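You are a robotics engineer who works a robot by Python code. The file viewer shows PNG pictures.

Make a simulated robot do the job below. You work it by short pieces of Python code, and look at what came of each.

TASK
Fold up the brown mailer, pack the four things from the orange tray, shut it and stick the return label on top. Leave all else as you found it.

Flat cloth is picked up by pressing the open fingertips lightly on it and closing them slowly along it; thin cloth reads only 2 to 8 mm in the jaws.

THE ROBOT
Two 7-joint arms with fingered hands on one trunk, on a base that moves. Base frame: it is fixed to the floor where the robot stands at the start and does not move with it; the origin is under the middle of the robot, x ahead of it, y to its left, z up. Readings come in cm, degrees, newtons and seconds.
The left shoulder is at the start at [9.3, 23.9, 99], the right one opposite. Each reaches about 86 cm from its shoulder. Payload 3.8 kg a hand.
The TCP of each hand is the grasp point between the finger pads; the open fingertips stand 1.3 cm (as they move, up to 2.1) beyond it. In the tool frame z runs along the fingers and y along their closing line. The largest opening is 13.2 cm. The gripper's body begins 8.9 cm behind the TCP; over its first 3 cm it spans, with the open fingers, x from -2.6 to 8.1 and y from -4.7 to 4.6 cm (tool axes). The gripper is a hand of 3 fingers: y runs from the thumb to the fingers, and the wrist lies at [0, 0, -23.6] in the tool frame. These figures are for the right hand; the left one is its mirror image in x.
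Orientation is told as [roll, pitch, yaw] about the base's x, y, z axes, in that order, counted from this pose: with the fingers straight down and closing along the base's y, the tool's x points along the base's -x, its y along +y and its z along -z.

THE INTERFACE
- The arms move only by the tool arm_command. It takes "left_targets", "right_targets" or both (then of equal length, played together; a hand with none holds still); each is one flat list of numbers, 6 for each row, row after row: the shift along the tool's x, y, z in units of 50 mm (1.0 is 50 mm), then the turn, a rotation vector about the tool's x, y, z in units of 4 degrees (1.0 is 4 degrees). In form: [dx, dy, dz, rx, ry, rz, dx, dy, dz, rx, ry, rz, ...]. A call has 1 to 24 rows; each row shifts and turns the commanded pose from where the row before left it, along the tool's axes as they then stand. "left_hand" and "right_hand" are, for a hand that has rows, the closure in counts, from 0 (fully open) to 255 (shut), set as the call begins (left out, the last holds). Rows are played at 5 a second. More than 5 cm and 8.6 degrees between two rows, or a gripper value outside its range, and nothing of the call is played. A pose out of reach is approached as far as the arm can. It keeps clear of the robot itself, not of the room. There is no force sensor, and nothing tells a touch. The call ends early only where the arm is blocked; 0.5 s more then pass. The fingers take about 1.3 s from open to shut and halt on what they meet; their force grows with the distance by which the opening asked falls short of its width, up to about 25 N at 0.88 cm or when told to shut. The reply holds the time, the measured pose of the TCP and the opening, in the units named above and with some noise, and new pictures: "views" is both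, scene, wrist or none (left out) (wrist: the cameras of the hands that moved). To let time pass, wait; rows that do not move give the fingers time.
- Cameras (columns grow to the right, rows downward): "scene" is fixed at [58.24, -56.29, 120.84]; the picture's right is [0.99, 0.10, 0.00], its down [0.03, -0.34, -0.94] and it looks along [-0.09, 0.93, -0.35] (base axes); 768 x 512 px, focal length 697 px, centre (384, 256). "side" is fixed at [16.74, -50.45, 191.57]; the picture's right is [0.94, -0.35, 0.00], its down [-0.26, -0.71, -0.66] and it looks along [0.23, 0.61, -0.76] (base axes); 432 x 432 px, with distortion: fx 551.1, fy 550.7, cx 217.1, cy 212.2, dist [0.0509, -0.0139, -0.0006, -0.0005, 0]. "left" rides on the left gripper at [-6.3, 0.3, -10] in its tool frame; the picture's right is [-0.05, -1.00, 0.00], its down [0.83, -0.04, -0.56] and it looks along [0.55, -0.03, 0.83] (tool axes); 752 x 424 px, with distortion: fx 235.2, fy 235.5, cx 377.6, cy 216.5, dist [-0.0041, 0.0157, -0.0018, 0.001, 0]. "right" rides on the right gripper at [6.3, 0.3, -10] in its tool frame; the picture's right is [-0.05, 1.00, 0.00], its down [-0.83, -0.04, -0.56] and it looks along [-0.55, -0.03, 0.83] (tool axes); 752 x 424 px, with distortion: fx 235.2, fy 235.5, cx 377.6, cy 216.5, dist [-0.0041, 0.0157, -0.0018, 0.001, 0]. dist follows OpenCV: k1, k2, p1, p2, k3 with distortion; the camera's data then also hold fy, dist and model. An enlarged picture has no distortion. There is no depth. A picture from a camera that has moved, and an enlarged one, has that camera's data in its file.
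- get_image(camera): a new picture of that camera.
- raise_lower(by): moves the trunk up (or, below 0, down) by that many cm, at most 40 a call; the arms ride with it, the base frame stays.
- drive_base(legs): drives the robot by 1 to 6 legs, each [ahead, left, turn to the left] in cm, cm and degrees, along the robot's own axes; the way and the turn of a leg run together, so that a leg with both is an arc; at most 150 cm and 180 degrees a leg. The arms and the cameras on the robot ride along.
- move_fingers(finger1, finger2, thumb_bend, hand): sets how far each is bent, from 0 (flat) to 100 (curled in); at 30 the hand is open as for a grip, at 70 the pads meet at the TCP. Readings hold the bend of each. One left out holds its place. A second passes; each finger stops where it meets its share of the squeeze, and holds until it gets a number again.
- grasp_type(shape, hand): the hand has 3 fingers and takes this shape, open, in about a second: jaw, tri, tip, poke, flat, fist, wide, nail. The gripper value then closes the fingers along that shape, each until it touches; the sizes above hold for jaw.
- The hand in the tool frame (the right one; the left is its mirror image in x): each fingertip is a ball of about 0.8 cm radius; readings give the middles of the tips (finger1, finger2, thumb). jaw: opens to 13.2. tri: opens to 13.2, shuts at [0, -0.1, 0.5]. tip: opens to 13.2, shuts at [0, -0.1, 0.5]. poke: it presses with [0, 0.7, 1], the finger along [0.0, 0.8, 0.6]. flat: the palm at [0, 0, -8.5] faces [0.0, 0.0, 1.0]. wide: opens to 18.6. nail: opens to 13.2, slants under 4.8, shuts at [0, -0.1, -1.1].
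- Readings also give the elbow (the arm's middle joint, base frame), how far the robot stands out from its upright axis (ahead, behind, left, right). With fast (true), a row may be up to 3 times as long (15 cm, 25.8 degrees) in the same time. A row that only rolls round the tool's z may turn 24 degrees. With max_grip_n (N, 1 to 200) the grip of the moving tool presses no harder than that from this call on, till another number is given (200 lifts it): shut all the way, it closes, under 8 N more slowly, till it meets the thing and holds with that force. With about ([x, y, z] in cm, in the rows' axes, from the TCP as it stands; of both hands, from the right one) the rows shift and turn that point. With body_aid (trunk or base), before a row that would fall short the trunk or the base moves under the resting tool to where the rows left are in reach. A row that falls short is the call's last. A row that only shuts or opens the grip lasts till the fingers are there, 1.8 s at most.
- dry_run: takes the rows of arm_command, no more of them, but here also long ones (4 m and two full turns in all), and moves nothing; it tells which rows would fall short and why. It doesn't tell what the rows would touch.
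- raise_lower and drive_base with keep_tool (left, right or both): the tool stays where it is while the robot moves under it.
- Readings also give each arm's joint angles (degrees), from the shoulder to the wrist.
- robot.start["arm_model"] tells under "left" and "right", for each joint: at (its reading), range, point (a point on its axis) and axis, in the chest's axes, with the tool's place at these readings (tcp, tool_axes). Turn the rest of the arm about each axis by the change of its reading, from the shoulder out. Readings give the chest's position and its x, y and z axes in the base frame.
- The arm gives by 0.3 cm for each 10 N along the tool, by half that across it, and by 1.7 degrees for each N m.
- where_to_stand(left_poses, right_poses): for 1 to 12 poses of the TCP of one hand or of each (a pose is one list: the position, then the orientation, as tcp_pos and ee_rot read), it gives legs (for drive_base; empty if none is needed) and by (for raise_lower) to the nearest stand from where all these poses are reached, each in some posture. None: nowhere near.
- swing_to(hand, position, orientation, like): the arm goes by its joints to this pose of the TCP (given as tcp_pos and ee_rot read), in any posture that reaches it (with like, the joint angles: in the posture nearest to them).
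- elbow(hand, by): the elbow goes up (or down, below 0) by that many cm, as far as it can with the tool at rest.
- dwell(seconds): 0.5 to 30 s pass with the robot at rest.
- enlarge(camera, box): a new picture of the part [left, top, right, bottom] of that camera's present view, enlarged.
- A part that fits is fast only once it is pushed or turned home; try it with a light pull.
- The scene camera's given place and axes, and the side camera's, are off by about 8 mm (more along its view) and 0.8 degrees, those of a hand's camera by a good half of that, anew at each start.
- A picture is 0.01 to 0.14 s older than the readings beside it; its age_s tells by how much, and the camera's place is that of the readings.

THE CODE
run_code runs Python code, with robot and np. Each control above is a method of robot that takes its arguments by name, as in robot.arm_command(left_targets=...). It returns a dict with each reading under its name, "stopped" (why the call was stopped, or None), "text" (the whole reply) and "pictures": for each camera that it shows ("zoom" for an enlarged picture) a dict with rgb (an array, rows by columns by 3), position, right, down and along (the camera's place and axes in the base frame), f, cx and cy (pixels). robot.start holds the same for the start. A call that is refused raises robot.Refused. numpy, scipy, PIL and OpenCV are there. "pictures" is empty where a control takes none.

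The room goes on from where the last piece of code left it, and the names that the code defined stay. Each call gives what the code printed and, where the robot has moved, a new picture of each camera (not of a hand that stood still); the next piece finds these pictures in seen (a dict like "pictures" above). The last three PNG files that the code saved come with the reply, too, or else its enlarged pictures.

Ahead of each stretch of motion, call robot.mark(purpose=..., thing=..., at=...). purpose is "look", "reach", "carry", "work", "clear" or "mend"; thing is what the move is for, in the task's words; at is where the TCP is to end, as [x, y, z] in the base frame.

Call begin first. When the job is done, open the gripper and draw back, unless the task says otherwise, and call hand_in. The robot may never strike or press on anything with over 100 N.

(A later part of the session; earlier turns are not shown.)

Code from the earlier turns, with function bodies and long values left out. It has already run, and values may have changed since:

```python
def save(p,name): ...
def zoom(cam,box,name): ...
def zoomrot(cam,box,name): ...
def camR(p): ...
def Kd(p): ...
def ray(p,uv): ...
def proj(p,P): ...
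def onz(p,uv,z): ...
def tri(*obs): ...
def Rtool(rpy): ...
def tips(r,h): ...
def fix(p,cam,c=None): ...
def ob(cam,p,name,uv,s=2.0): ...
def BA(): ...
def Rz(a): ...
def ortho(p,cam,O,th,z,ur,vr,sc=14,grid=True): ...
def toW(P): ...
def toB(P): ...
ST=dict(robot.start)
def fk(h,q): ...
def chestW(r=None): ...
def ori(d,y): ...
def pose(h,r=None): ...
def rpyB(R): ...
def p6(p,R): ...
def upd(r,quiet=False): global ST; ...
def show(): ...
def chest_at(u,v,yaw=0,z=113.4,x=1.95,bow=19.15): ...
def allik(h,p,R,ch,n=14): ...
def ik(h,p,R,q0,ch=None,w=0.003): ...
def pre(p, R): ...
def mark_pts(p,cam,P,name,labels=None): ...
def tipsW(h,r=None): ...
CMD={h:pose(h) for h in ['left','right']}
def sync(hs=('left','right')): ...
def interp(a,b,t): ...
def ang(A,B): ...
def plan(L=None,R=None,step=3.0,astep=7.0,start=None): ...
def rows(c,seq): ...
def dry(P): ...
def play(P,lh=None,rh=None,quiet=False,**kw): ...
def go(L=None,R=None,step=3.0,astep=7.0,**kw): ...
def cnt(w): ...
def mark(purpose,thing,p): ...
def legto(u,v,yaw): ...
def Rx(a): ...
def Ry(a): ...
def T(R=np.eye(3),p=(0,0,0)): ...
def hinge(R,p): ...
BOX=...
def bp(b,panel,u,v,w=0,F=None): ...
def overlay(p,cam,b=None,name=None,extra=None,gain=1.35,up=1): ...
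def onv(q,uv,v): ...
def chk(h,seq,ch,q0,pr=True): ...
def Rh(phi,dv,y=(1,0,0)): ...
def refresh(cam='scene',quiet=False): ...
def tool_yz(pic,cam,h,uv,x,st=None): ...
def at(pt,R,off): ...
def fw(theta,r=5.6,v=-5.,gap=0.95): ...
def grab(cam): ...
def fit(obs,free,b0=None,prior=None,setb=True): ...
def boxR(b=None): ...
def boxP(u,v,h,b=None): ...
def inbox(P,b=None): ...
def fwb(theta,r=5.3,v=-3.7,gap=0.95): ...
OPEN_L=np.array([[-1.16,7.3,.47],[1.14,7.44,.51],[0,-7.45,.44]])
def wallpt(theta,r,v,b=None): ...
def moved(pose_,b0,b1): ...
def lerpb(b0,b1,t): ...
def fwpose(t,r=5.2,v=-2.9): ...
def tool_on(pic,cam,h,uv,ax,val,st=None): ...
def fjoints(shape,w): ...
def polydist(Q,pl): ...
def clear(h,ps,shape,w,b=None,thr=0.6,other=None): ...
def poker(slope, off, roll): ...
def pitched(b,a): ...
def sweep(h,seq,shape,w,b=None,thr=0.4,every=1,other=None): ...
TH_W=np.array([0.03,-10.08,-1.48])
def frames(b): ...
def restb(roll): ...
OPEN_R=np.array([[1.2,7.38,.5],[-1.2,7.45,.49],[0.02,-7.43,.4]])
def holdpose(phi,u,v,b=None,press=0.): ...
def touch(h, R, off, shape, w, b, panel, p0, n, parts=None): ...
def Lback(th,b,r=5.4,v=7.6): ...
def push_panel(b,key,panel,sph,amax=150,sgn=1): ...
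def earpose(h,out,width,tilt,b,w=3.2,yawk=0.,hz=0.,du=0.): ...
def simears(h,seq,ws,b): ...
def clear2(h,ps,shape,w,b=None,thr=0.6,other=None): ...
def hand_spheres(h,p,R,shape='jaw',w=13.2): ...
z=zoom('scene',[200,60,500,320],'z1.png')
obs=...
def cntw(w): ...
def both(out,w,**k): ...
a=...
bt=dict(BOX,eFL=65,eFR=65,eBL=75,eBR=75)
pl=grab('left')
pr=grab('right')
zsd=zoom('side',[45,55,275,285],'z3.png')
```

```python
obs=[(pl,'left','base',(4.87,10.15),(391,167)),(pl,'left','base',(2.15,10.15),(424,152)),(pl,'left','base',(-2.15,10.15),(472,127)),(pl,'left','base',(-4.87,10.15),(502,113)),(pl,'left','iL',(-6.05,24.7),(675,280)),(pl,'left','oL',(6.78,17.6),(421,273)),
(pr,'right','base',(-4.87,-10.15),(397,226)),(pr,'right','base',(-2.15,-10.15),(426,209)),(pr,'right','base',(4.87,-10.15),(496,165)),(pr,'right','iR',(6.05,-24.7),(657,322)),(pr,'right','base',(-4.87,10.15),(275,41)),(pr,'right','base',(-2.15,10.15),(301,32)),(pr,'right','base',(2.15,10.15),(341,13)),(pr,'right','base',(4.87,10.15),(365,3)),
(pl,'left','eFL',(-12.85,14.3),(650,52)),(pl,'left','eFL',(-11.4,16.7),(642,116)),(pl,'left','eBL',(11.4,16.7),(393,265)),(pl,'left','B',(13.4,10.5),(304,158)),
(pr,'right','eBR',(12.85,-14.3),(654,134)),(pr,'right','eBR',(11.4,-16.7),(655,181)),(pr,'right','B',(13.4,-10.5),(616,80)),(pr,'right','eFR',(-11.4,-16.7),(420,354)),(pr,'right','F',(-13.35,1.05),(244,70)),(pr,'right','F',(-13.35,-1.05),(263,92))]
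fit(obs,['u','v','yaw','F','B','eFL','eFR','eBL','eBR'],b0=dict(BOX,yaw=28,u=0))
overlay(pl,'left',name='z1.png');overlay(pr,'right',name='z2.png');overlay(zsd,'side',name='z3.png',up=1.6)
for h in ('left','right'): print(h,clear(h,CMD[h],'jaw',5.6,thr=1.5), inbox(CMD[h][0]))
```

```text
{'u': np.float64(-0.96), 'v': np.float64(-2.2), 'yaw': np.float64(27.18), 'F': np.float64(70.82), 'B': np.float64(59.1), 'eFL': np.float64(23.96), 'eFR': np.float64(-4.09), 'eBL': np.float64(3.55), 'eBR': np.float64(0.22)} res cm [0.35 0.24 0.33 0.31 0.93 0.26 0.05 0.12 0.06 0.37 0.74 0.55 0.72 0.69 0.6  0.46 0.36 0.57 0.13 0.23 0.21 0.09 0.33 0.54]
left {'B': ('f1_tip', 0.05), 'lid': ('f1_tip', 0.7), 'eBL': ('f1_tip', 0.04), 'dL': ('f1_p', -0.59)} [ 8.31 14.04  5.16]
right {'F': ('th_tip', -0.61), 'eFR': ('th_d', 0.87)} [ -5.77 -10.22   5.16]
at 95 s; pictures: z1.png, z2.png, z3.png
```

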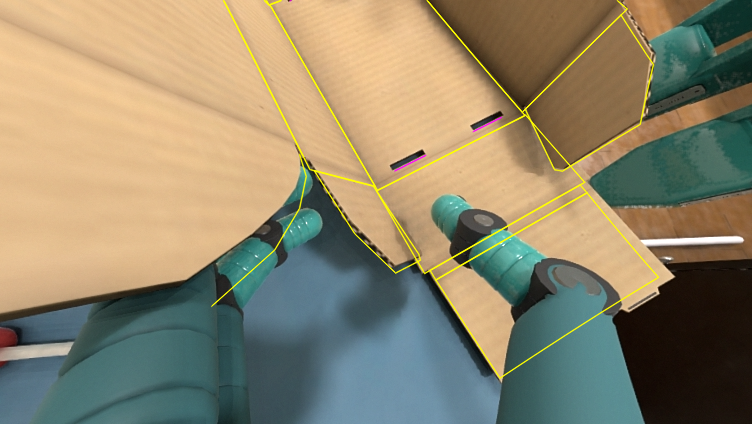

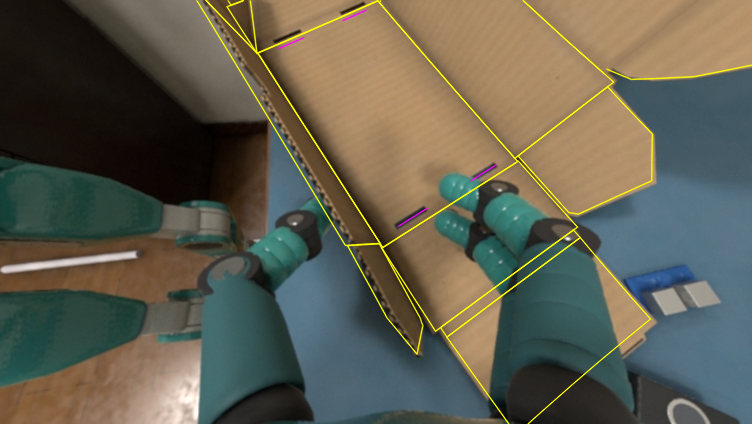

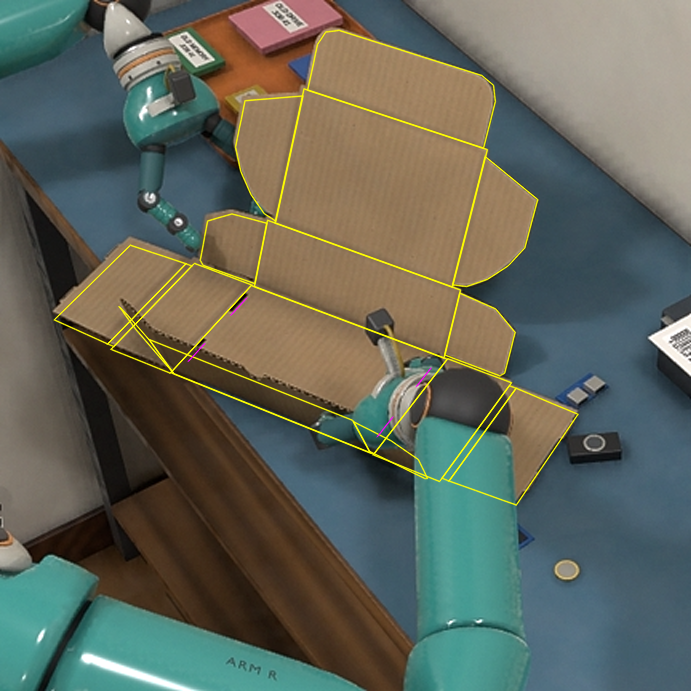

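```python
cl=CMD['left']; Bx=boxR()
Lw=[(cl[0]+Bx@[0.9,2,-0.3],cl[1]),(cl[0]+Bx@[1.3,7,0.3],cl[1]),(cl[0]+Bx@[2.0,9,5],cl[1])]
P=plan(L=Lw,step=[1.0,1.6,2.5]); sweep('left',P['left'],'jaw',5.6,thr=0.3)
mark('mend','brown mailer',Lw[-1][0])
r=play(P); print(r['right_fingertips'])
pr=grab('right'); overlay(pr,'right',name='z2.png'); zsd=zoom('side',[45,55,275,285],'z3.png'); overlay(zsd,'side',name='z3.png',up=1.6); z=zoom('scene',[260,80,500,310],'z1.png'); overlay(z,'scene',name='z1.png');
```

```text
left 0 {'dL': ('f1_p', -0.19)}
left p [-2.53 22.81 92.45] z [-0.   -0.77 -0.64] y [ 1.   -0.05  0.06] w 5.38 q [ 38.  67.  -1.  85. 116. -94.  11.] elb [-32.  42. 101.]
right p [ -1.62 -13.95  87.52] z [ 0.08  0.76 -0.64] y [ 1.   -0.06  0.06] w 5.42 q [ 62.  58. -46. 109.  95. -51.  51.] elb [-22. -56. 101.]
 err left [-0.21 -0.19  0.11] 0.1
[[1.23, 3.51, 0.51], [-1.25, 3.59, 0.46], [-0.02, -3.57, 0.33]]
at 98 s; pictures: scene, left, side, z2.png, z3.png, z1.png
```

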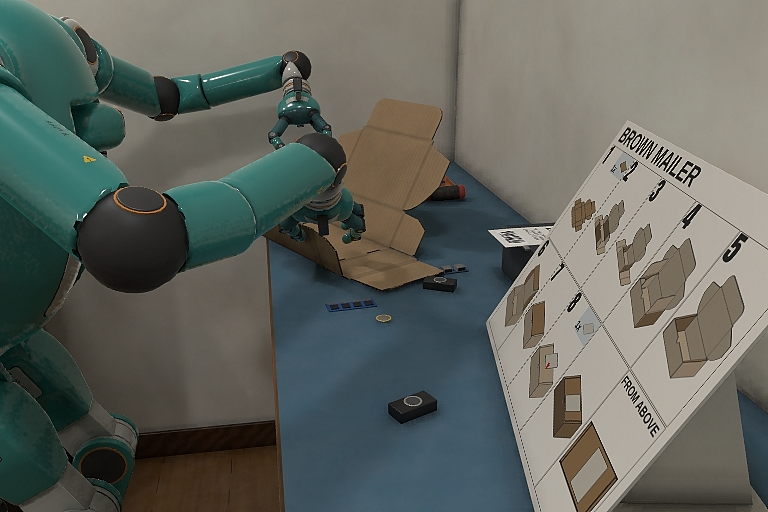

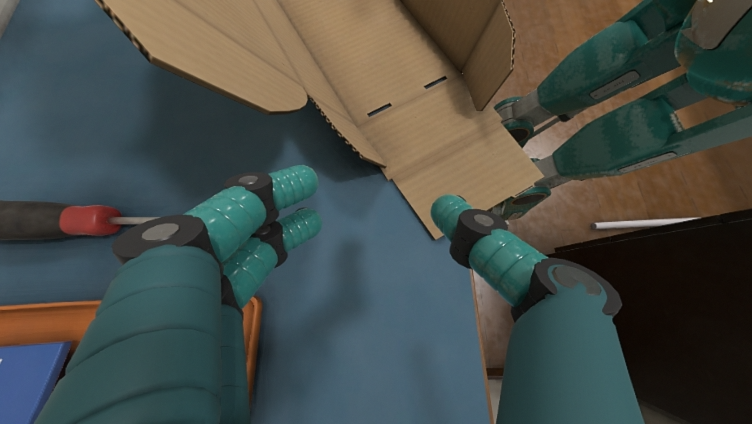

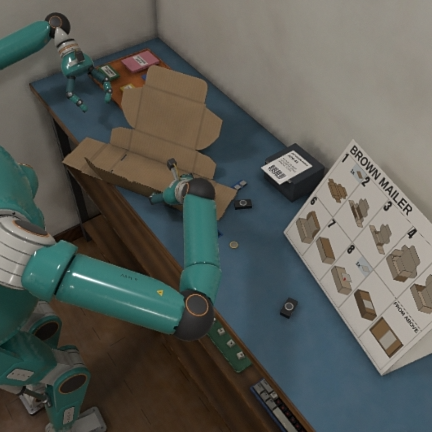

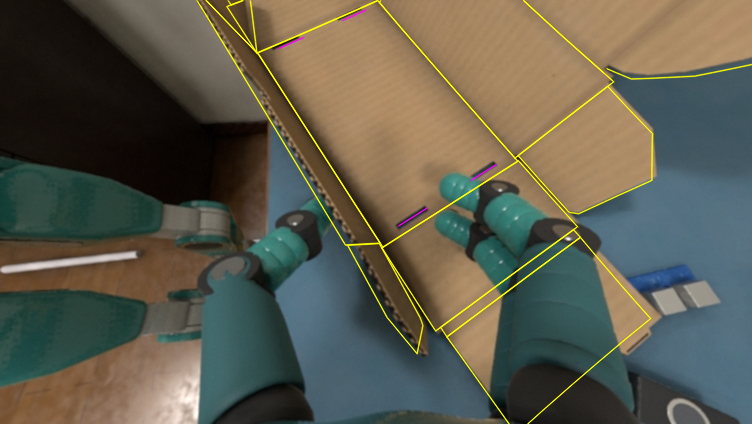

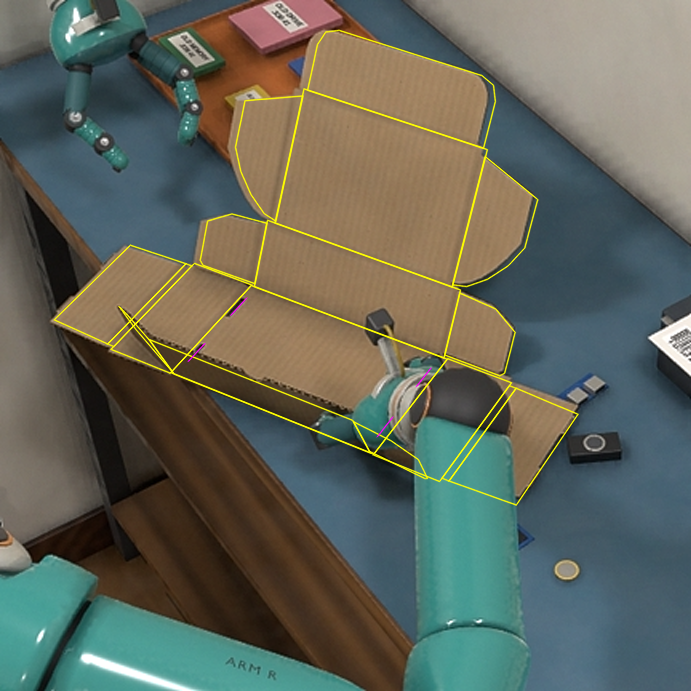

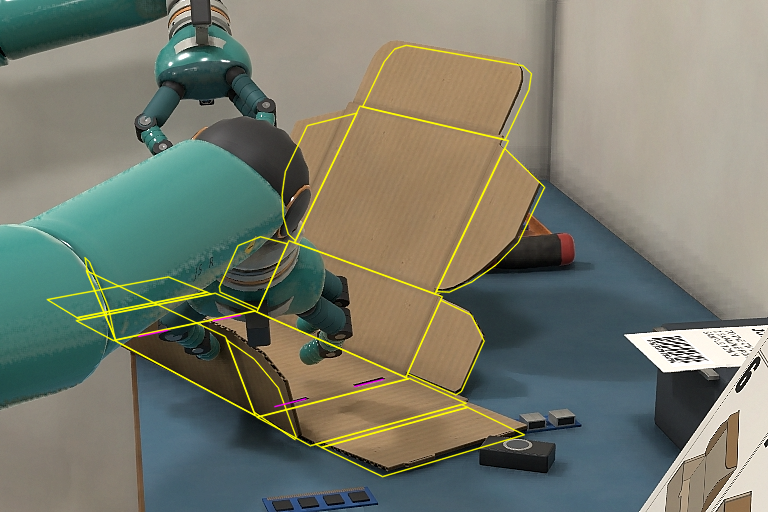

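```python
BOX.update(F=72.5,B=60.5)
PJ=np.array([0,0,0.5])
Rg=boxR()@Rh(16,.5); g0=at(wallpt(72.5,4.5,-7.0),Rg,PJ)
b1=dict(BOX,u=-6.2,v=0.,yaw=0.)
chk('right',[g0,moved(g0,BOX,b1)],None,ST['right_joint angles'])
P=plan(R=[interp(CMD['right'],g0,.5),g0],step=1.0,astep=5); sweep('right',P['right'],'jaw',5.4,thr=0.2)
mark('mend','brown mailer',g0[0])
play(P,quiet=True)
upd(robot.arm_command(right_targets=[0]*6,right_hand=cntw(1.4)),True)
r=upd(robot.arm_command(right_targets=[0]*6,right_hand=255)); print(r['right_fingertips'],inbox(tipsW('right')))
pr=grab('right'); overlay(pr,'right',name='z2.png');
```

```text
r [ 74.  54. -54. 112.  88. -65.  36.] 0.0 [-18. -52. 104.] [ -5. -25. 107.]
   r [ 65.  40. -53. 137.  49. -84.  91.] 0.0 [-19. -47.  96.] [-20. -19. 107.]
   right 0 {'F': ('th_tip', -0.1)}
left p [-2.51 22.8  92.42] z [-0.   -0.77 -0.64] y [ 1.   -0.05  0.06] w 5.38 q [ 38.  67.  -1.  85. 116. -94.  11.] elb [-32.  42. 101.]
right p [ -4.99 -12.46  86.8 ] z [-0.01  0.55 -0.83] y [0.85 0.44 0.28] w 0.0 q [ 74.  54. -55. 112.  88. -64.  36.] elb [-18. -52. 105.]
[[1.16, 0.74, 0.43], [-1.2, 0.75, 0.63], [0.0, -0.69, 0.37]] [[-7.62 -6.06  5.03]
 [-7.23 -8.    3.73]
 [-8.85 -7.1   4.12]]
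at 103 s; pictures: scene, right, side, z2.png
```

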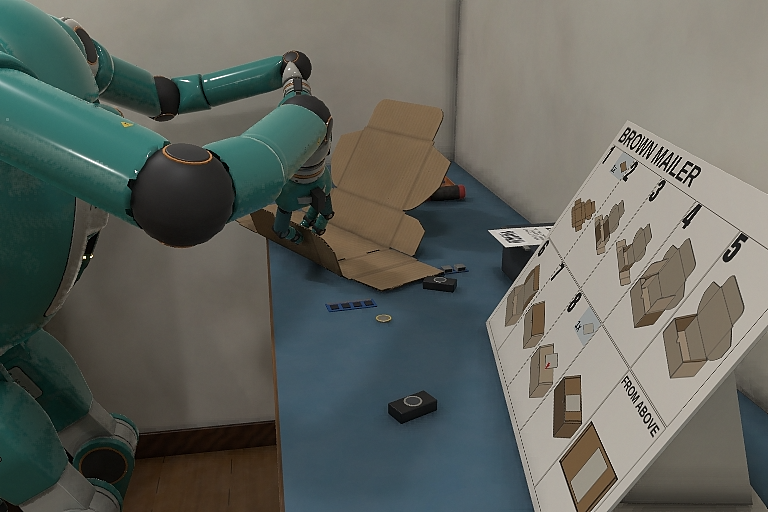

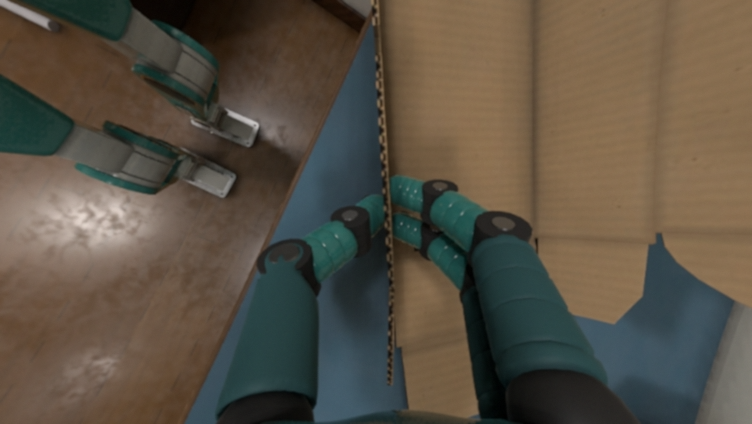

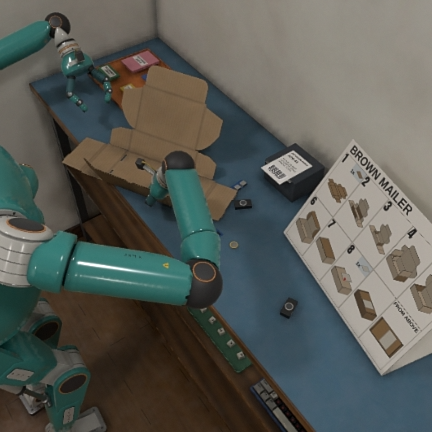

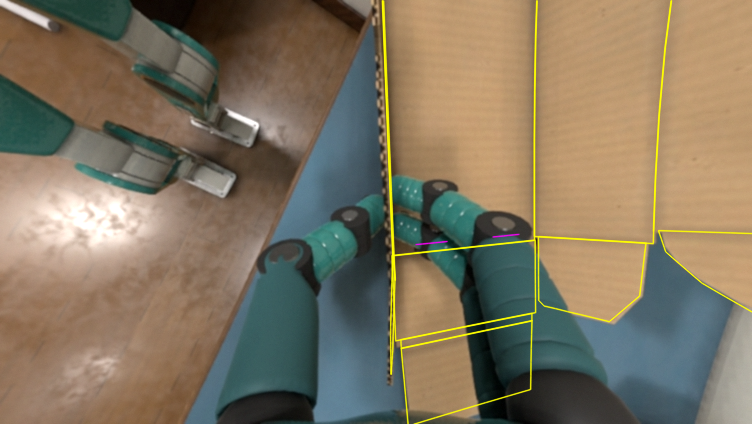

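```python
MV=np.diag([1.,-1,1]); MX=np.diag([-1.,1,1])
def pk(h,slope,off,roll): 
    R=poker(slope,off,roll); return R if h=='left' else MV@R@MX
def holdgen(h,phi,u,v,b,press=0.,fingers=-1):
    best=None; OP=OPEN_R if h=='right' else OPEN_L
    for ro in np.linspace(-6,6,49):
        R=boxR(b)@Rx(ro)@Ry(-phi)@ori([0,0,-1],[0,fingers,0]); zz=(OP@R.T)[:,2]; d=abs(zz[:2].min()-zz[2])
        if best is None or d<best[0]: best=(d,R,zz.min())
    _,R,zm=best; p=boxP(u,v,0,b); p[2]=82.3+0.8-zm-press; return p,R
b1=dict(BOX,u=-6.2,v=0.,yaw=0.,eFL=15)
hl=holdgen('left',10,1.5,6,b1); chk('left',[hl],None,[70,45,-40,120,60,-105,-30]); print(clear('left',hl,'jaw',13.2,b1,thr=1))
def earposeP(h,wall,e,b,slope=32,off=35,roll=12,re=4.3,w=3.4):
    n='L' if h=='left' else 'R'; s=1 if h=='left' else -1; key='e'+wall+n; bb=dict(b,**{key:e}); F=frames(bb)[key]
    sg=-1 if wall=='F' else 1
    return touch(h,boxR(b)@pk(h,slope,off,roll),TH_W*[s,1,1],'wide',18.5,bb,key,bp(bb,key,sg*(6.7+w),s*(10.5+re)),-F[:3,2],['th']),bb
for wall in 'FB':
    for e in (-10,25,60,90,115,135):
        ps,bb=earposeP('right',wall,e,dict(b1,eFR=66) if wall=='B' else b1)
        print(wall,e,inbox(ps[0]+ps[1]@TH_W,b1),clear('right',ps,'wide',18.5,bb,thr=.4,other=('left',hl[0],hl[1],'jaw',13.2)),chk('right',[ps],None,[50,55,-30,115,100,-55,20],False)[0][:3])
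hk=at([-11.7,-23.3,80.6],pk('right',32,35,12),TH_W); print(clear('right',hk,'wide',18.5,b1,thr=.6)); chk('right',[hk],None,[50,55,-30,115,100,-55,20]);
```

```text
l [  61.   49.  -39.  122.   59. -105.  -22.] 0.0 [-21.  32.  98.] [ -9.   6. 107.]
{'base': ('f1_tip', -0.03), 'oL': ('th_tip', -0.08), 'table': ('th_tip', 0.21)}
F -10 [-10.14 -14.39   2.53] {'eFR': ('th_m', 0.02)} (array([ 14.,  34., -12., 136.,  53., -49.,  45.]), np.float64(0.0), array([-43., -51.,  85.]))
F 25 [ -7.   -14.85   3.53] {'eFR': ('th_tip', 0.03)} (array([ 20.,  37., -12., 132.,  56., -48.,  47.]), np.float64(0.0), array([-40., -52.,  86.]))
F 60 [ -4.73 -13.61   4.24] {'eFR': ('th_tip', 0.01)} (array([ 25.,  36., -14., 129.,  55., -49.,  49.]), np.float64(0.0), array([-37., -51.,  86.]))
F 90 [ -3.63 -11.62   4.59] {'eFR': ('th_tip', 0.04)} (array([ 29.,  33., -16., 127.,  51., -51.,  51.]), np.float64(0.0), array([-35., -50.,  86.]))
F 115 [-3.59 -9.6   4.6 ] {'eFR': ('th_tip', 0.01)} (array([ 30.,  30., -17., 127.,  47., -52.,  52.]), np.float64(0.0), array([-34., -48.,  85.]))
F 135 [-4.16 -8.14  4.42] {'eFR': ('th_tip', 0.03)} (array([ 30.,  27., -19., 127.,  44., -54.,  53.]), np.float64(0.0), array([-34., -46.,  84.]))
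B -10 [ 11.11 -14.28   1.45] {'eBR': ('th_m', 0.02)} (array([ 50.,  42., -28.,  93.,  80., -33.,  31.]), np.float64(0.0), array([-24., -51.,  93.]))
B 25 [  7.77 -14.89   3.35] {'eBR': ('th_d', 0.0)} (array([ 45.,  44., -24., 102.,  73., -36.,  38.]), np.float64(0.0), array([-27., -53.,  92.]))
B 60 [  5.58 -13.53   4.58] {'eBR': ('th_tip', 0.03)} (array([ 42.,  41., -21., 109.,  65., -41.,  45.]), np.float64(0.0), array([-28., -52.,  90.]))
B 90 [  4.62 -11.62   5.13] {'eBR': ('th_tip', 0.04)} (array([ 42.,  37., -20., 111.,  60., -44.,  48.]), np.float64(0.0), array([-28., -50.,  89.]))
B 115 [ 4.55 -9.69  5.17] {'eBR': ('th_tip', 0.0)} (array([ 43.,  34., -21., 111.,  56., -46.,  50.]), np.float64(0.0), array([-27., -48.,  88.]))
B 135 [ 4.98 -8.28  4.92] {'eBR': ('th_tip', 0.05)} (array([ 44.,  32., -21., 110.,  54., -46.,  50.]), np.float64(0.0), array([-27., -47.,  88.]))
{'iR': ('th_d', -0.68), 'table': ('th_d', 0.3)}
   r [ 15.  55. -14. 120.  86. -28.  23.] 0.0 [-41. -60.  93.] [-16. -44.  92.]
at 103 s; pictures: none, as the robot has not moved
```

```python
b0=dict(BOX); ts=np.linspace(0,1,9)[1:]
bs=[lerpb(b0,b1,t) for t in ts]
Rs=[moved(CMD['right'],b0,b) for b in bs]
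cl=CMD['left']; hov=(hl[0]+[0,0,5],hl[1])
Lm=(np.array([-5.5,17,96.]),interp(cl,hov,.55)[1]); Ln=(np.array([-5,8,93.5]),interp(cl,hov,.95)[1])
Ls=[None]*3+[interp(cl,Lm,t) for t in (.2,.4,.6,.8,1.)]
Pa=plan(L=Ls,R=Rs,step=1.3,astep=7)
Pb=plan(L=[Ln,hov],step=2.5,astep=8,start={'left':Pa['left'][-1]})
sweep('left',Pa['left'][-8:],'jaw',9,bs[-3],thr=1);sweep('left',Pb['left'],'jaw',13.2,b1,thr=1,other=('right',Rs[-1][0],Rs[-1][1],'jaw',0.))
r=dry(Pa)
if 'fall short' not in r['text']:
    mark('mend','brown mailer',Rs[-1][0])
    play(Pa,quiet=True); BOX.update(b1)
    mark('reach','base of the brown mailer',hl[0])
    r=play(Pb,lh=cntw(13.2)); print(r['left_fingertips'])
    pr=grab('right'); overlay(pr,'right',name='z2.png'); pl=grab('left'); overlay(pl,'left',name='z3.png'); z=zoom('scene',[220,80,480,310],'z1.png'); overlay(z,'scene',name='z1.png');
```

```text
every row is in reach
left fingertips at the last pose, as now bent (base frame): [[30.0, 72.5, 97.0], [31.6, 74.2, 96.3], [25.3, 77.5, 95.0]]
right fingertips at the last pose, as now bent (base frame): [[26.0, 51.3, 87.2], [26.9, 49.4, 86.1], [25.1, 49.9, 86.3]]
left p [-5.03  5.8  88.81] z [ 0.17 -0.01 -0.99] y [-0.   -1.    0.01] w 13.15 q [ 75.  58. -48. 124.  72. -99. -15.] elb [-18.  33. 106.]
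right p [-14.44  -7.23  86.83] z [ 0.24  0.5  -0.83] y [ 0.96 -0.    0.28] w 0.0 q [ 71.  44. -60. 138.  50. -77.  97.] elb [-17. -48. 100.]
 err left [-0.33 -0.2   0.15] 0.4
[[-1.22, 7.41, 0.53], [1.24, 7.42, 0.5], [0.09, -7.45, 0.43]]
at 109 s; pictures: scene, right, left, side, z2.png, z3.png, z1.png
```

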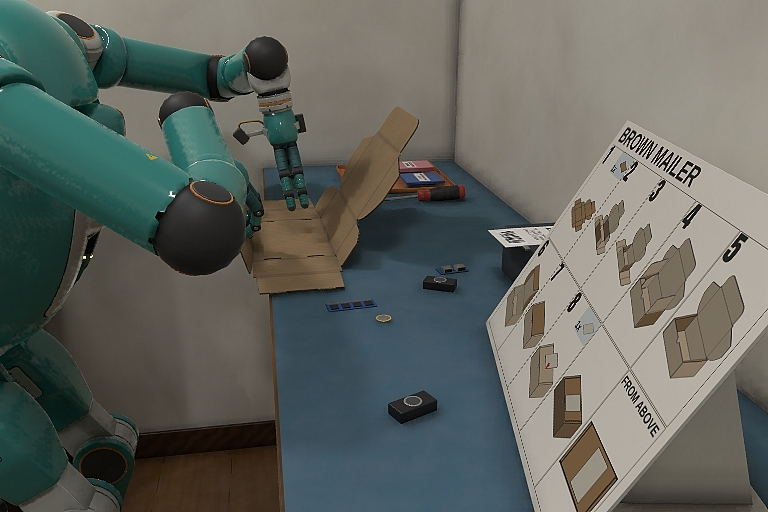

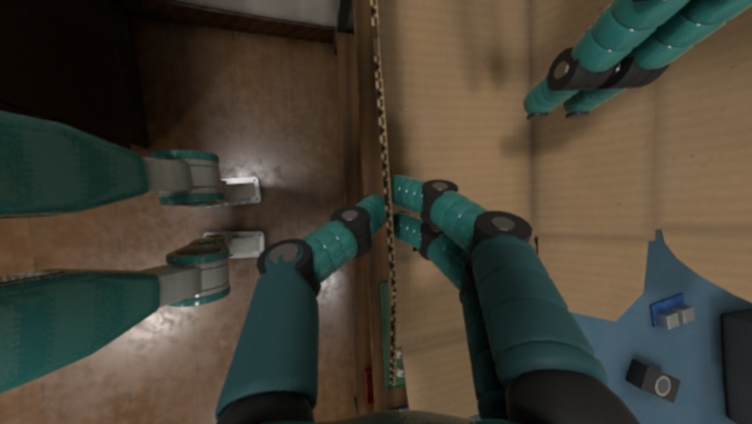

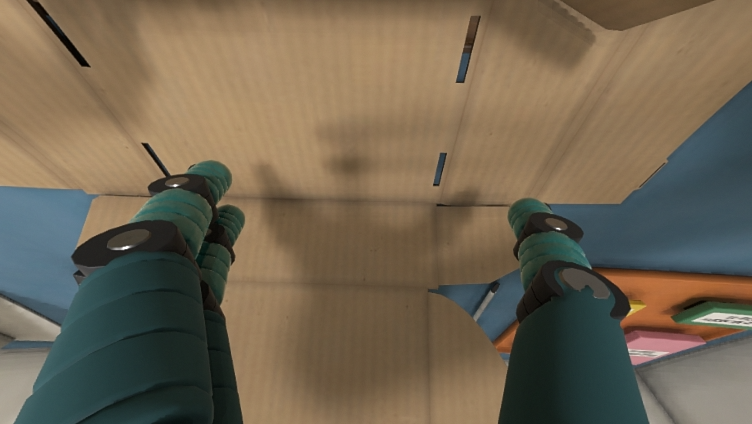

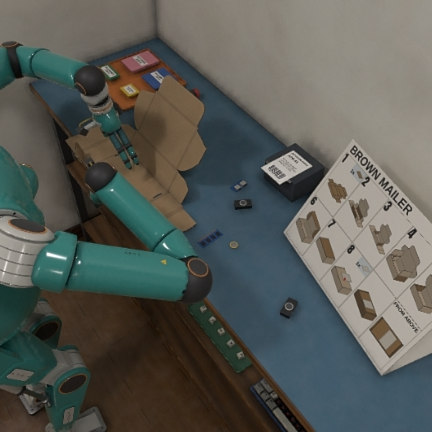

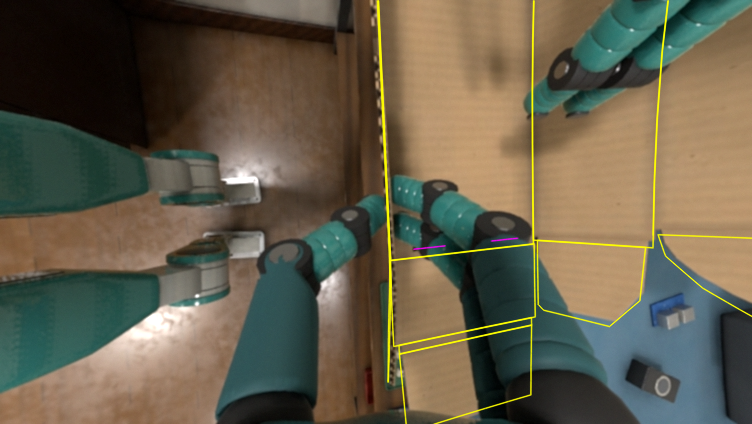

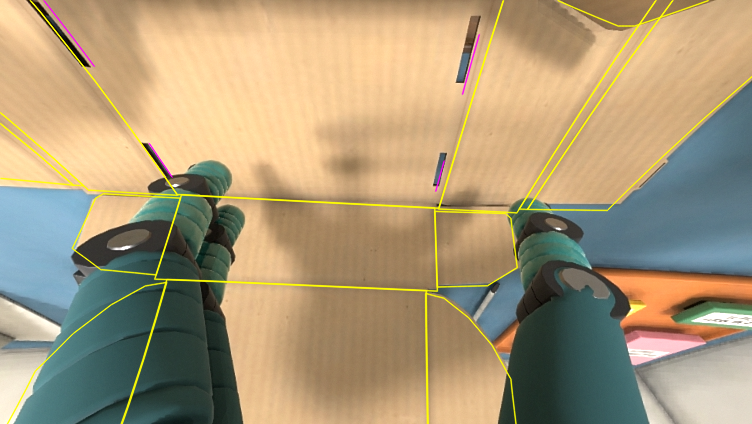

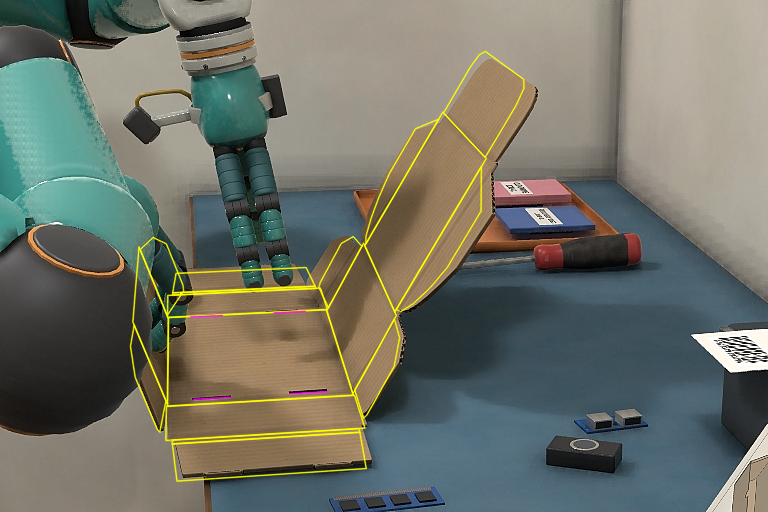

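```python
hl=holdgen('left',10,1.5,6,BOX,press=0.95)
mark('reach','base of the brown mailer',hl[0])
r=go(L=[(hl[0]+[0,0,1.6],hl[1]),hl],step=[1.5,0.6],quiet=True)
upd(robot.arm_command(right_targets=[0]*6,right_hand=cntw(4)),True); show(); print(pose('left')[0]-CMD['left'][0],tipsW('left'))
pl=grab('left'); save(pl,'z2.png'); z=zoom('scene',[230,180,400,305],'z1.png');
```

```text
left p [-4.77  6.04 83.49] z [ 0.18 -0.01 -0.98] y [-0.   -1.    0.01] w 13.11 q [ 69.  57. -52. 122.  65. -94. -17.] elb [-20.  34. 103.]
right p [-14.49  -7.24  86.83] z [ 0.24  0.51 -0.83] y [ 0.96 -0.    0.28] w 4.04 q [ 71.  44. -60. 138.  50. -77.  97.] elb [-17. -48. 100.]
[-0.07  0.04  0.78] [[-5.89 -1.49 83.04]
 [-3.47 -1.38 83.3 ]
 [-4.65 13.54 82.96]]
at 112 s; pictures: scene, right, left, side, z2.png, z1.png
```

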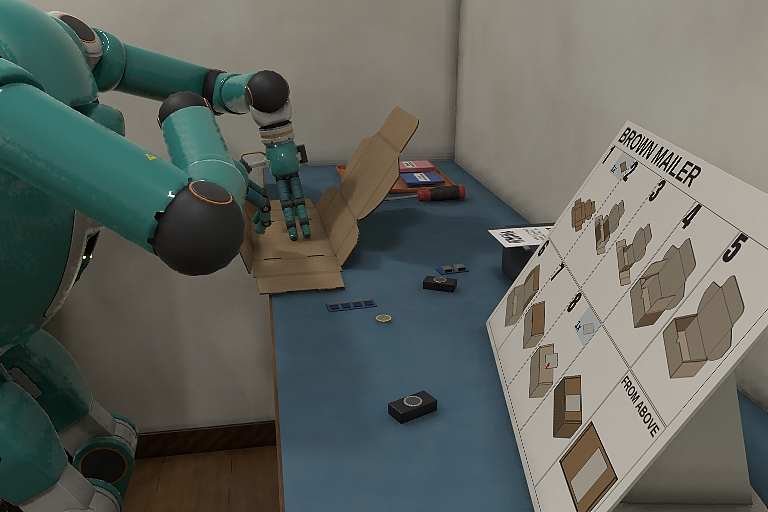

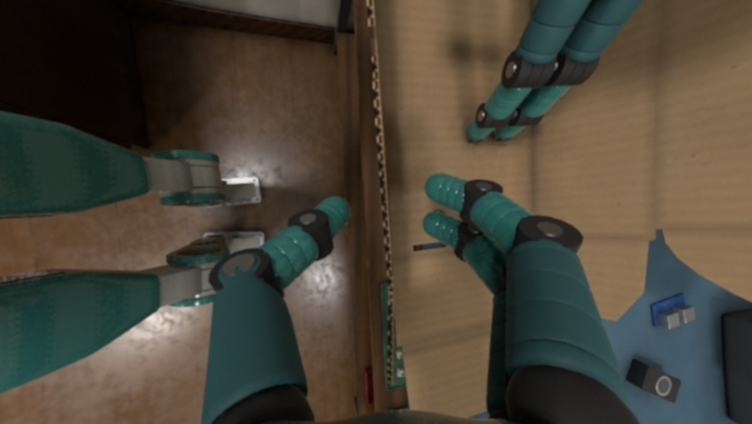

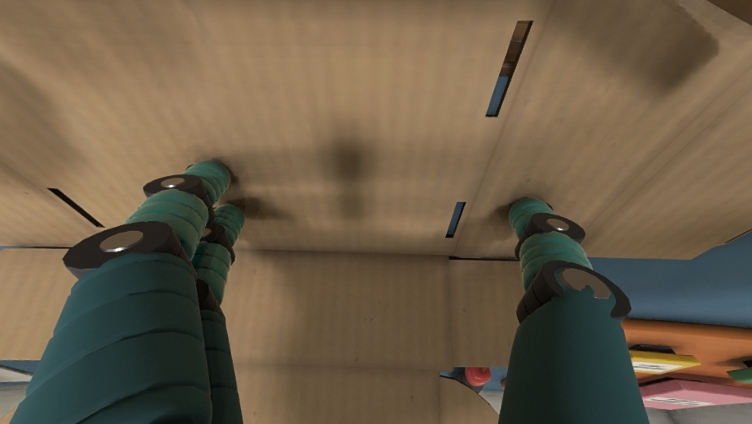

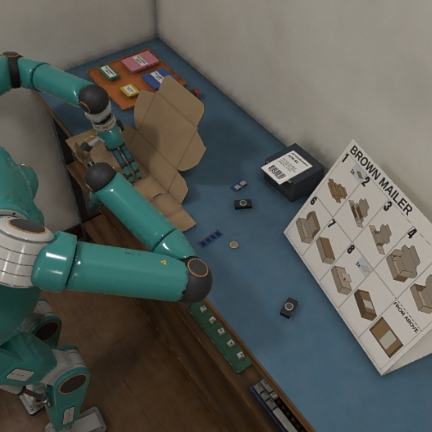

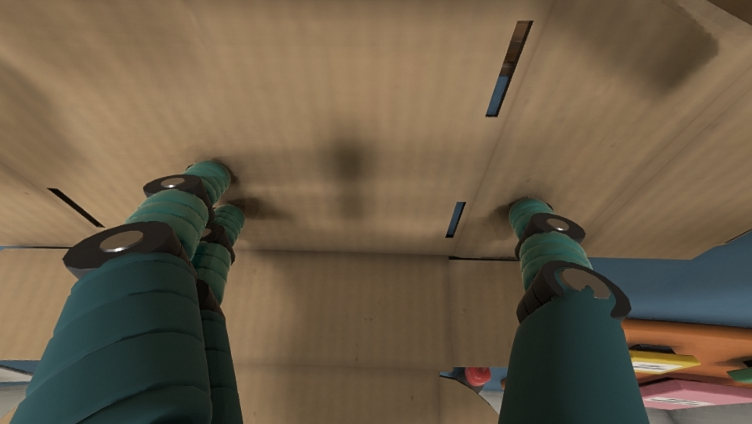

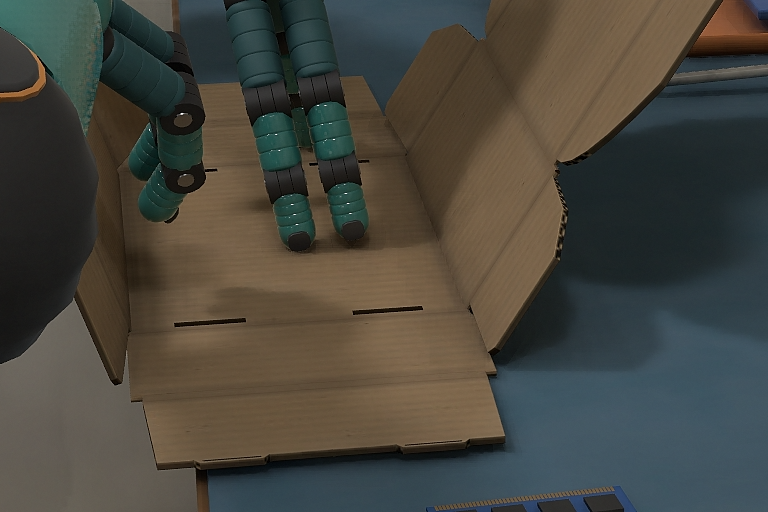

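```python
obs=[(pl,'left','base',(-4.87,10.15),(525,20)),(pl,'left','base',(-2.15,10.15),(492,117)),(pl,'left','base',(2.15,10.15),(461,202)),(pl,'left','base',(4.87,10.15),(450,238)),(pl,'left','base',(2.15,-10.15),(53,188)),
(z,'scene','base',(-4.87,-10.15),(175,325)),(z,'scene','base',(-2.15,-10.15),(245,320)),(z,'scene','base',(2.15,-10.15),(353,313)),(z,'scene','base',(4.87,-10.15),(423,308)),(z,'scene','base',(4.87,10.15),(369,161)),
(z,'scene','iR',(-6.05,-24.7),(157,464)),(z,'scene','iR',(6.05,-24.7),(505,436)),(z,'scene','B',(13.4,-10.5),(556,163)),(z,'scene','eBR',(11.4,-16.7),(557,257))]
fit(obs,['u','v','yaw','B','oR','eBR'])
THR=TH_W*[-1,1,1]
e0,_=earposeP('right','F',-12,BOX); cr=CMD['right']
Ra=(cr[0]+[0.3,-2.2,3.6],cr[1]); Rb=(np.array([-11,-16,91.]),interp(cr,e0,.5)[1]); Rc=(e0[0]+[-0.8,-1.5,2.2],e0[1])
Pa=plan(R=[Ra],step=2); Pb=plan(R=[Rb,Rc,e0],step=[2.5,2.5,1.3],astep=7,start={'right':Ra})
sweep('right',Pa['right'],'jaw',4); sweep('right',Pb['right'],'wide',[8,12,16]+[18.5]*30,other=('left',hl[0],hl[1],'jaw',13.2))
arc=[earposeP('right','F',e,BOX)[0] for e in (10,30,50,70,90,105,120,133,142)]
Pc=plan(R=arc,step=0.8,start={'right':e0})
r=dry({'right':Pa['right']+Pb['right']+Pc['right']})
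if 'fall short' not in r['text']:
    mark('reach','right front ear of the brown mailer',e0[0])
    play(Pa,quiet=True); play(Pb,rh=0,quiet=True)
    mark('work','right front ear of the brown mailer',arc[-1][0])
    r=play(Pc); print(inbox(tipsW('right')),r['right_fingertips'])
    pr=grab('right'); overlay(pr,'right',dict(BOX,eFR=135),name='z2.png'); pl=grab('left'); overlay(pl,'left',dict(BOX,eFR=135),name='z3.png');
```

```text
{'u': np.float64(-6.42), 'v': np.float64(-0.13), 'yaw': np.float64(1.56), 'B': np.float64(58.32), 'oR': np.float64(1.51), 'eBR': np.float64(-0.57)} res cm [0.1  0.09 0.1  0.13 0.1  0.09 0.1  0.12 0.08 0.16 0.05 0.05 0.3  0.28]
right hand would fall short: row 5 (row 5: joint 4, 6 at its end (1 is at the shoulder); short by 2.5 cm and 7.0 degrees; another posture of the arm reaches the last pose; with body_aid the robot looks for a place from which the rows are in reach)
right fingertips at the last pose, as now bent (base frame): [[41.0, 50.4, 92.6], [41.8, 49.4, 90.6], [36.3, 50.7, 89.1]]
at 112 s; pictures: scene, side
```

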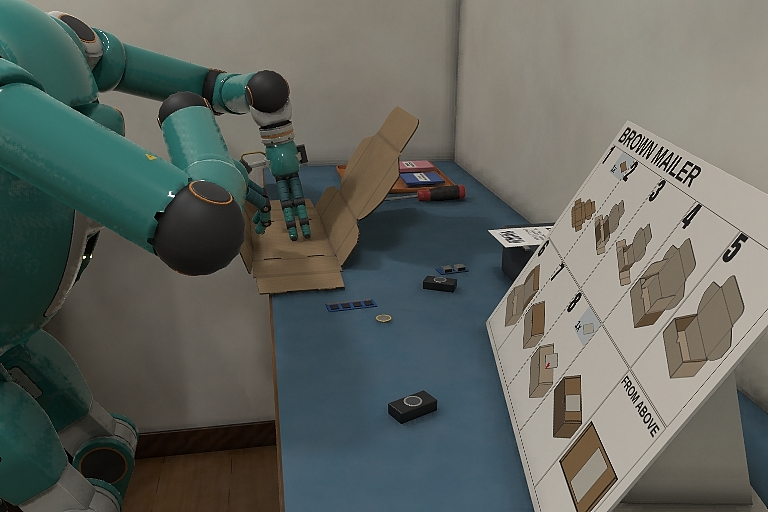

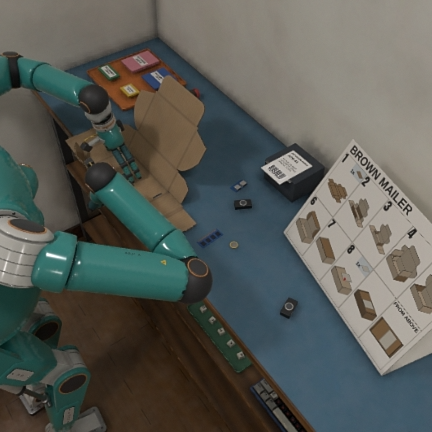

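```python
def qpath(h,seq,every=2):
    o=chk(h,seq[::every]+[seq[-1]],None,ST[h+'_joint angles'],False)
    Q=np.array([x[0] for x in o]); print(h,'q min',Q.min(0),'max',Q.max(0),'err',max(x[1] for x in o),'elbow z min',min(x[2][2] for x in o),'v ext',max(abs(x[2][1]) for x in o))
    return o
Ra=(cr[0]+[1.6,-2.0,3.6],cr[1]); Rb=(np.array([-7.5,-15.5,91.]),interp(cr,e0,.45)[1]); Rc=(e0[0]+[-0.2,-2.0,2.0],interp(cr,e0,.92)[1])
Pa=plan(R=[Ra],step=2); Pb=plan(R=[Rb,Rc,e0],step=[2.5,2.5,1.3],astep=7,start={'right':Ra})
sweep('right',Pa['right'],'jaw',4); sweep('right',Pb['right'],'wide',[8,12,16]+[18.5]*30,other=('left',hl[0],hl[1],'jaw',13.2))
qpath('right',Pa['right']+Pb['right'])
r=dry({'right':Pa['right']+Pb['right']})
```

```text
right 1 {'F': ('th_tip', 0.12)}
   right 2 {'F': ('th_tip', -0.07)}
   right 0 {'F': ('th_tip', 0.1), 'eFR': ('th_tip', 0.37)}
right q min [ 28.  46. -58. 136.  33. -77.  82.] max [ 74.  71. -34. 140.  59. -24.  96.] err 0.0 elbow z min 97.0 v ext 63.0
every row is in reach
right fingertips at the last pose, as now bent (base frame): [[37.2, 42.5, 90.7], [38.0, 41.4, 88.7], [32.6, 42.7, 87.2]]
at 112 s; pictures: scene, side
```

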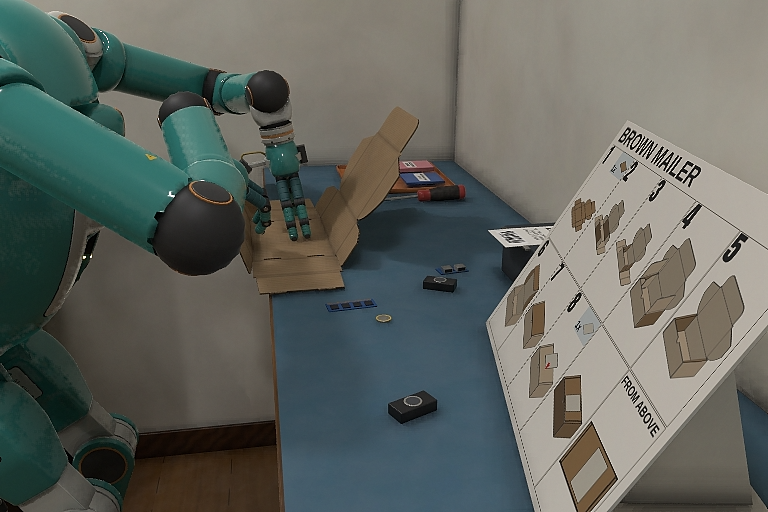

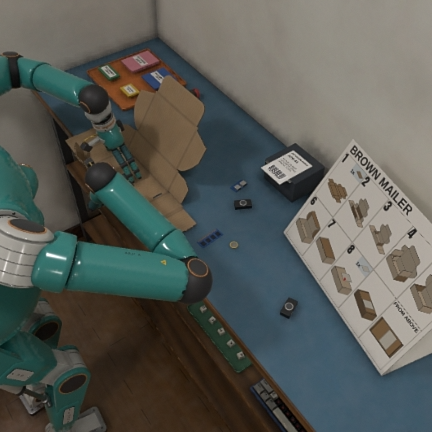

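```python
Ra=(cr[0]+[1.0,-2.0,3.6],cr[1])
Pab=plan(R=[Ra,Rb,Rc,e0],step=[2,2.5,2.5,1.3],astep=7)
mark('reach','right front ear of the brown mailer',e0[0])
play({'right':Pab['right'][:2]},quiet=True); play({'right':Pab['right'][2:]},rh=0,quiet=True); print(ST['right_width'],inbox(tipsW('right')))
arc=[earposeP('right','F',e,BOX)[0] for e in (10,30,50,70,90,105,120,133)]
mark('work','right front ear of the brown mailer',arc[-1][0])
r=go(R=arc,step=0.8); print(inbox(tipsW('right')),r['right_fingertips'])
pr=grab('right'); overlay(pr,'right',dict(BOX,eFR=133),name='z2.png'); pl=grab('left'); overlay(pl,'left',dict(BOX,eFR=133),name='z3.png');
```

```text
18.55 [[  5.76 -21.65  12.57]
 [  6.2  -22.8   10.55]
 [-10.53 -14.33   2.52]]
left p [-4.78  6.04 83.55] z [ 0.18 -0.01 -0.98] y [-0.   -1.    0.01] w 13.2 q [ 69.  57. -52. 122.  65. -94. -17.] elb [-20.  34. 104.]
right p [ -1.44 -11.22  90.65] z [ 0.54  0.77 -0.33] y [ 0.81 -0.37  0.45] w 18.48 q [ 45.  53. -42. 127.  33. -32.  85.] elb [-28. -56.  94.]
 err right [-0.15 -0.07  0.02] 0.2
[[ 11.96 -15.58  14.5 ]
 [ 12.4  -16.73  12.48]
 [ -4.23  -8.34   4.41]] [[1.2, 10.27, -1.22], [-1.16, 10.17, -1.17], [0.0, -10.1, -1.46]]
at 120 s; pictures: scene, right, side, z2.png, z3.png
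```

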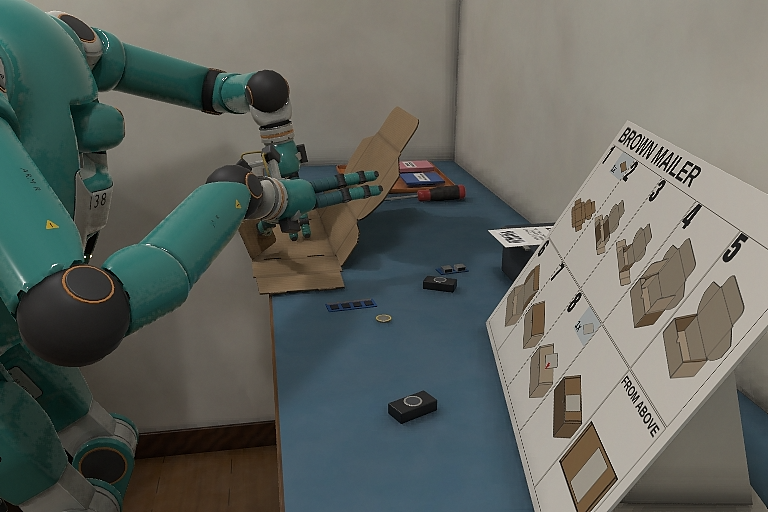

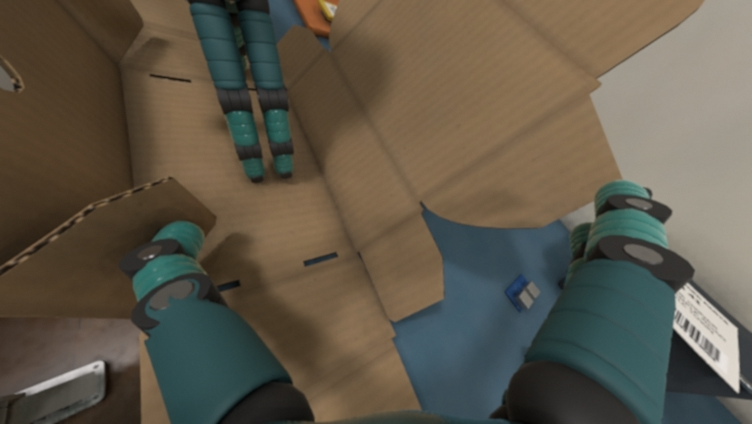

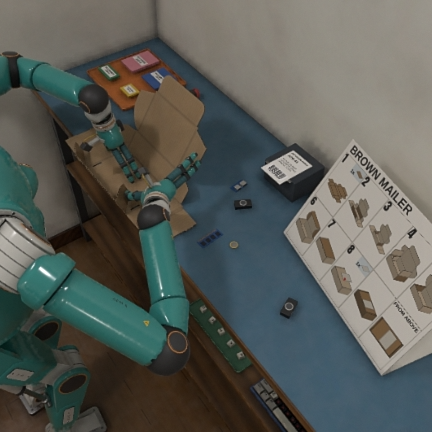

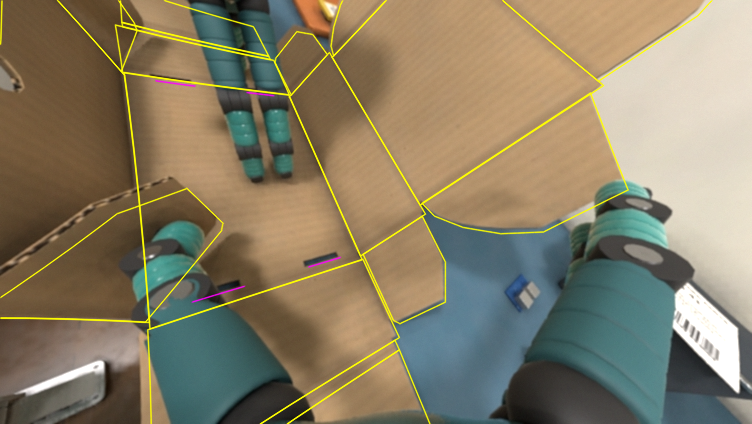

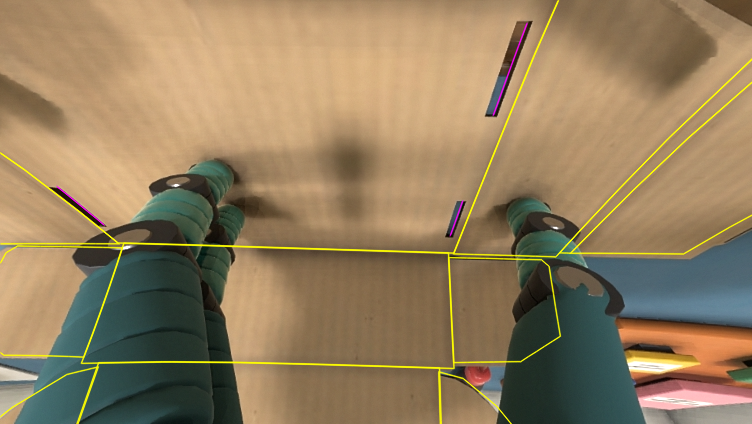

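```python
fit([(pr,'right','eFR',(-11.4,-16.7,0),(171,179)),(pr,'right','eFR',(-12.85,-14.3,0),(92,207)),(pr,'right','eFR',(-7.2,-16.6,0),(215,217)),(pr,'right','F',(-13.35,-1.05,0),(14,90))],['F','eFR'],b0=dict(BOX,eFR=128),setb=False)
arc=[earposeP('right','F',e,dict(BOX,F=f))[0] for e,f in ((138,69),(145,67))]
r=go(R=arc+[arc[-1]],step=0.5); print(inbox(tipsW('right')),r['right_fingertips'])
pr=grab('right'); overlay(pr,'right',dict(BOX,eFR=145,F=67),name='z2.png');
```

```text
{'F': np.float64(73.99), 'eFR': np.float64(142.81)} res cm [0.13 0.57 0.49 0.44]
left p [-4.78  6.03 83.56] z [ 0.18 -0.01 -0.98] y [-0.   -1.    0.01] w 13.19 q [ 69.  57. -52. 122.  65. -94. -17.] elb [-20.  34. 104.]
right p [ -2.43 -10.45  90.56] z [ 0.54  0.77 -0.33] y [ 0.81 -0.37  0.45] w 18.54 q [ 44.  51. -41. 129.  31. -35.  86.] elb [-28. -55.  94.]
 err right [-0.15 -0.05 -0.07] 0.3
[[ 10.98 -14.77  14.43]
 [ 11.42 -15.92  12.41]
 [ -5.42  -7.66   4.3 ]] [[1.2, 10.27, -1.22], [-1.16, 10.17, -1.17], [-0.01, -10.23, -1.68]]
at 121 s; pictures: scene, right, side, z2.png
```

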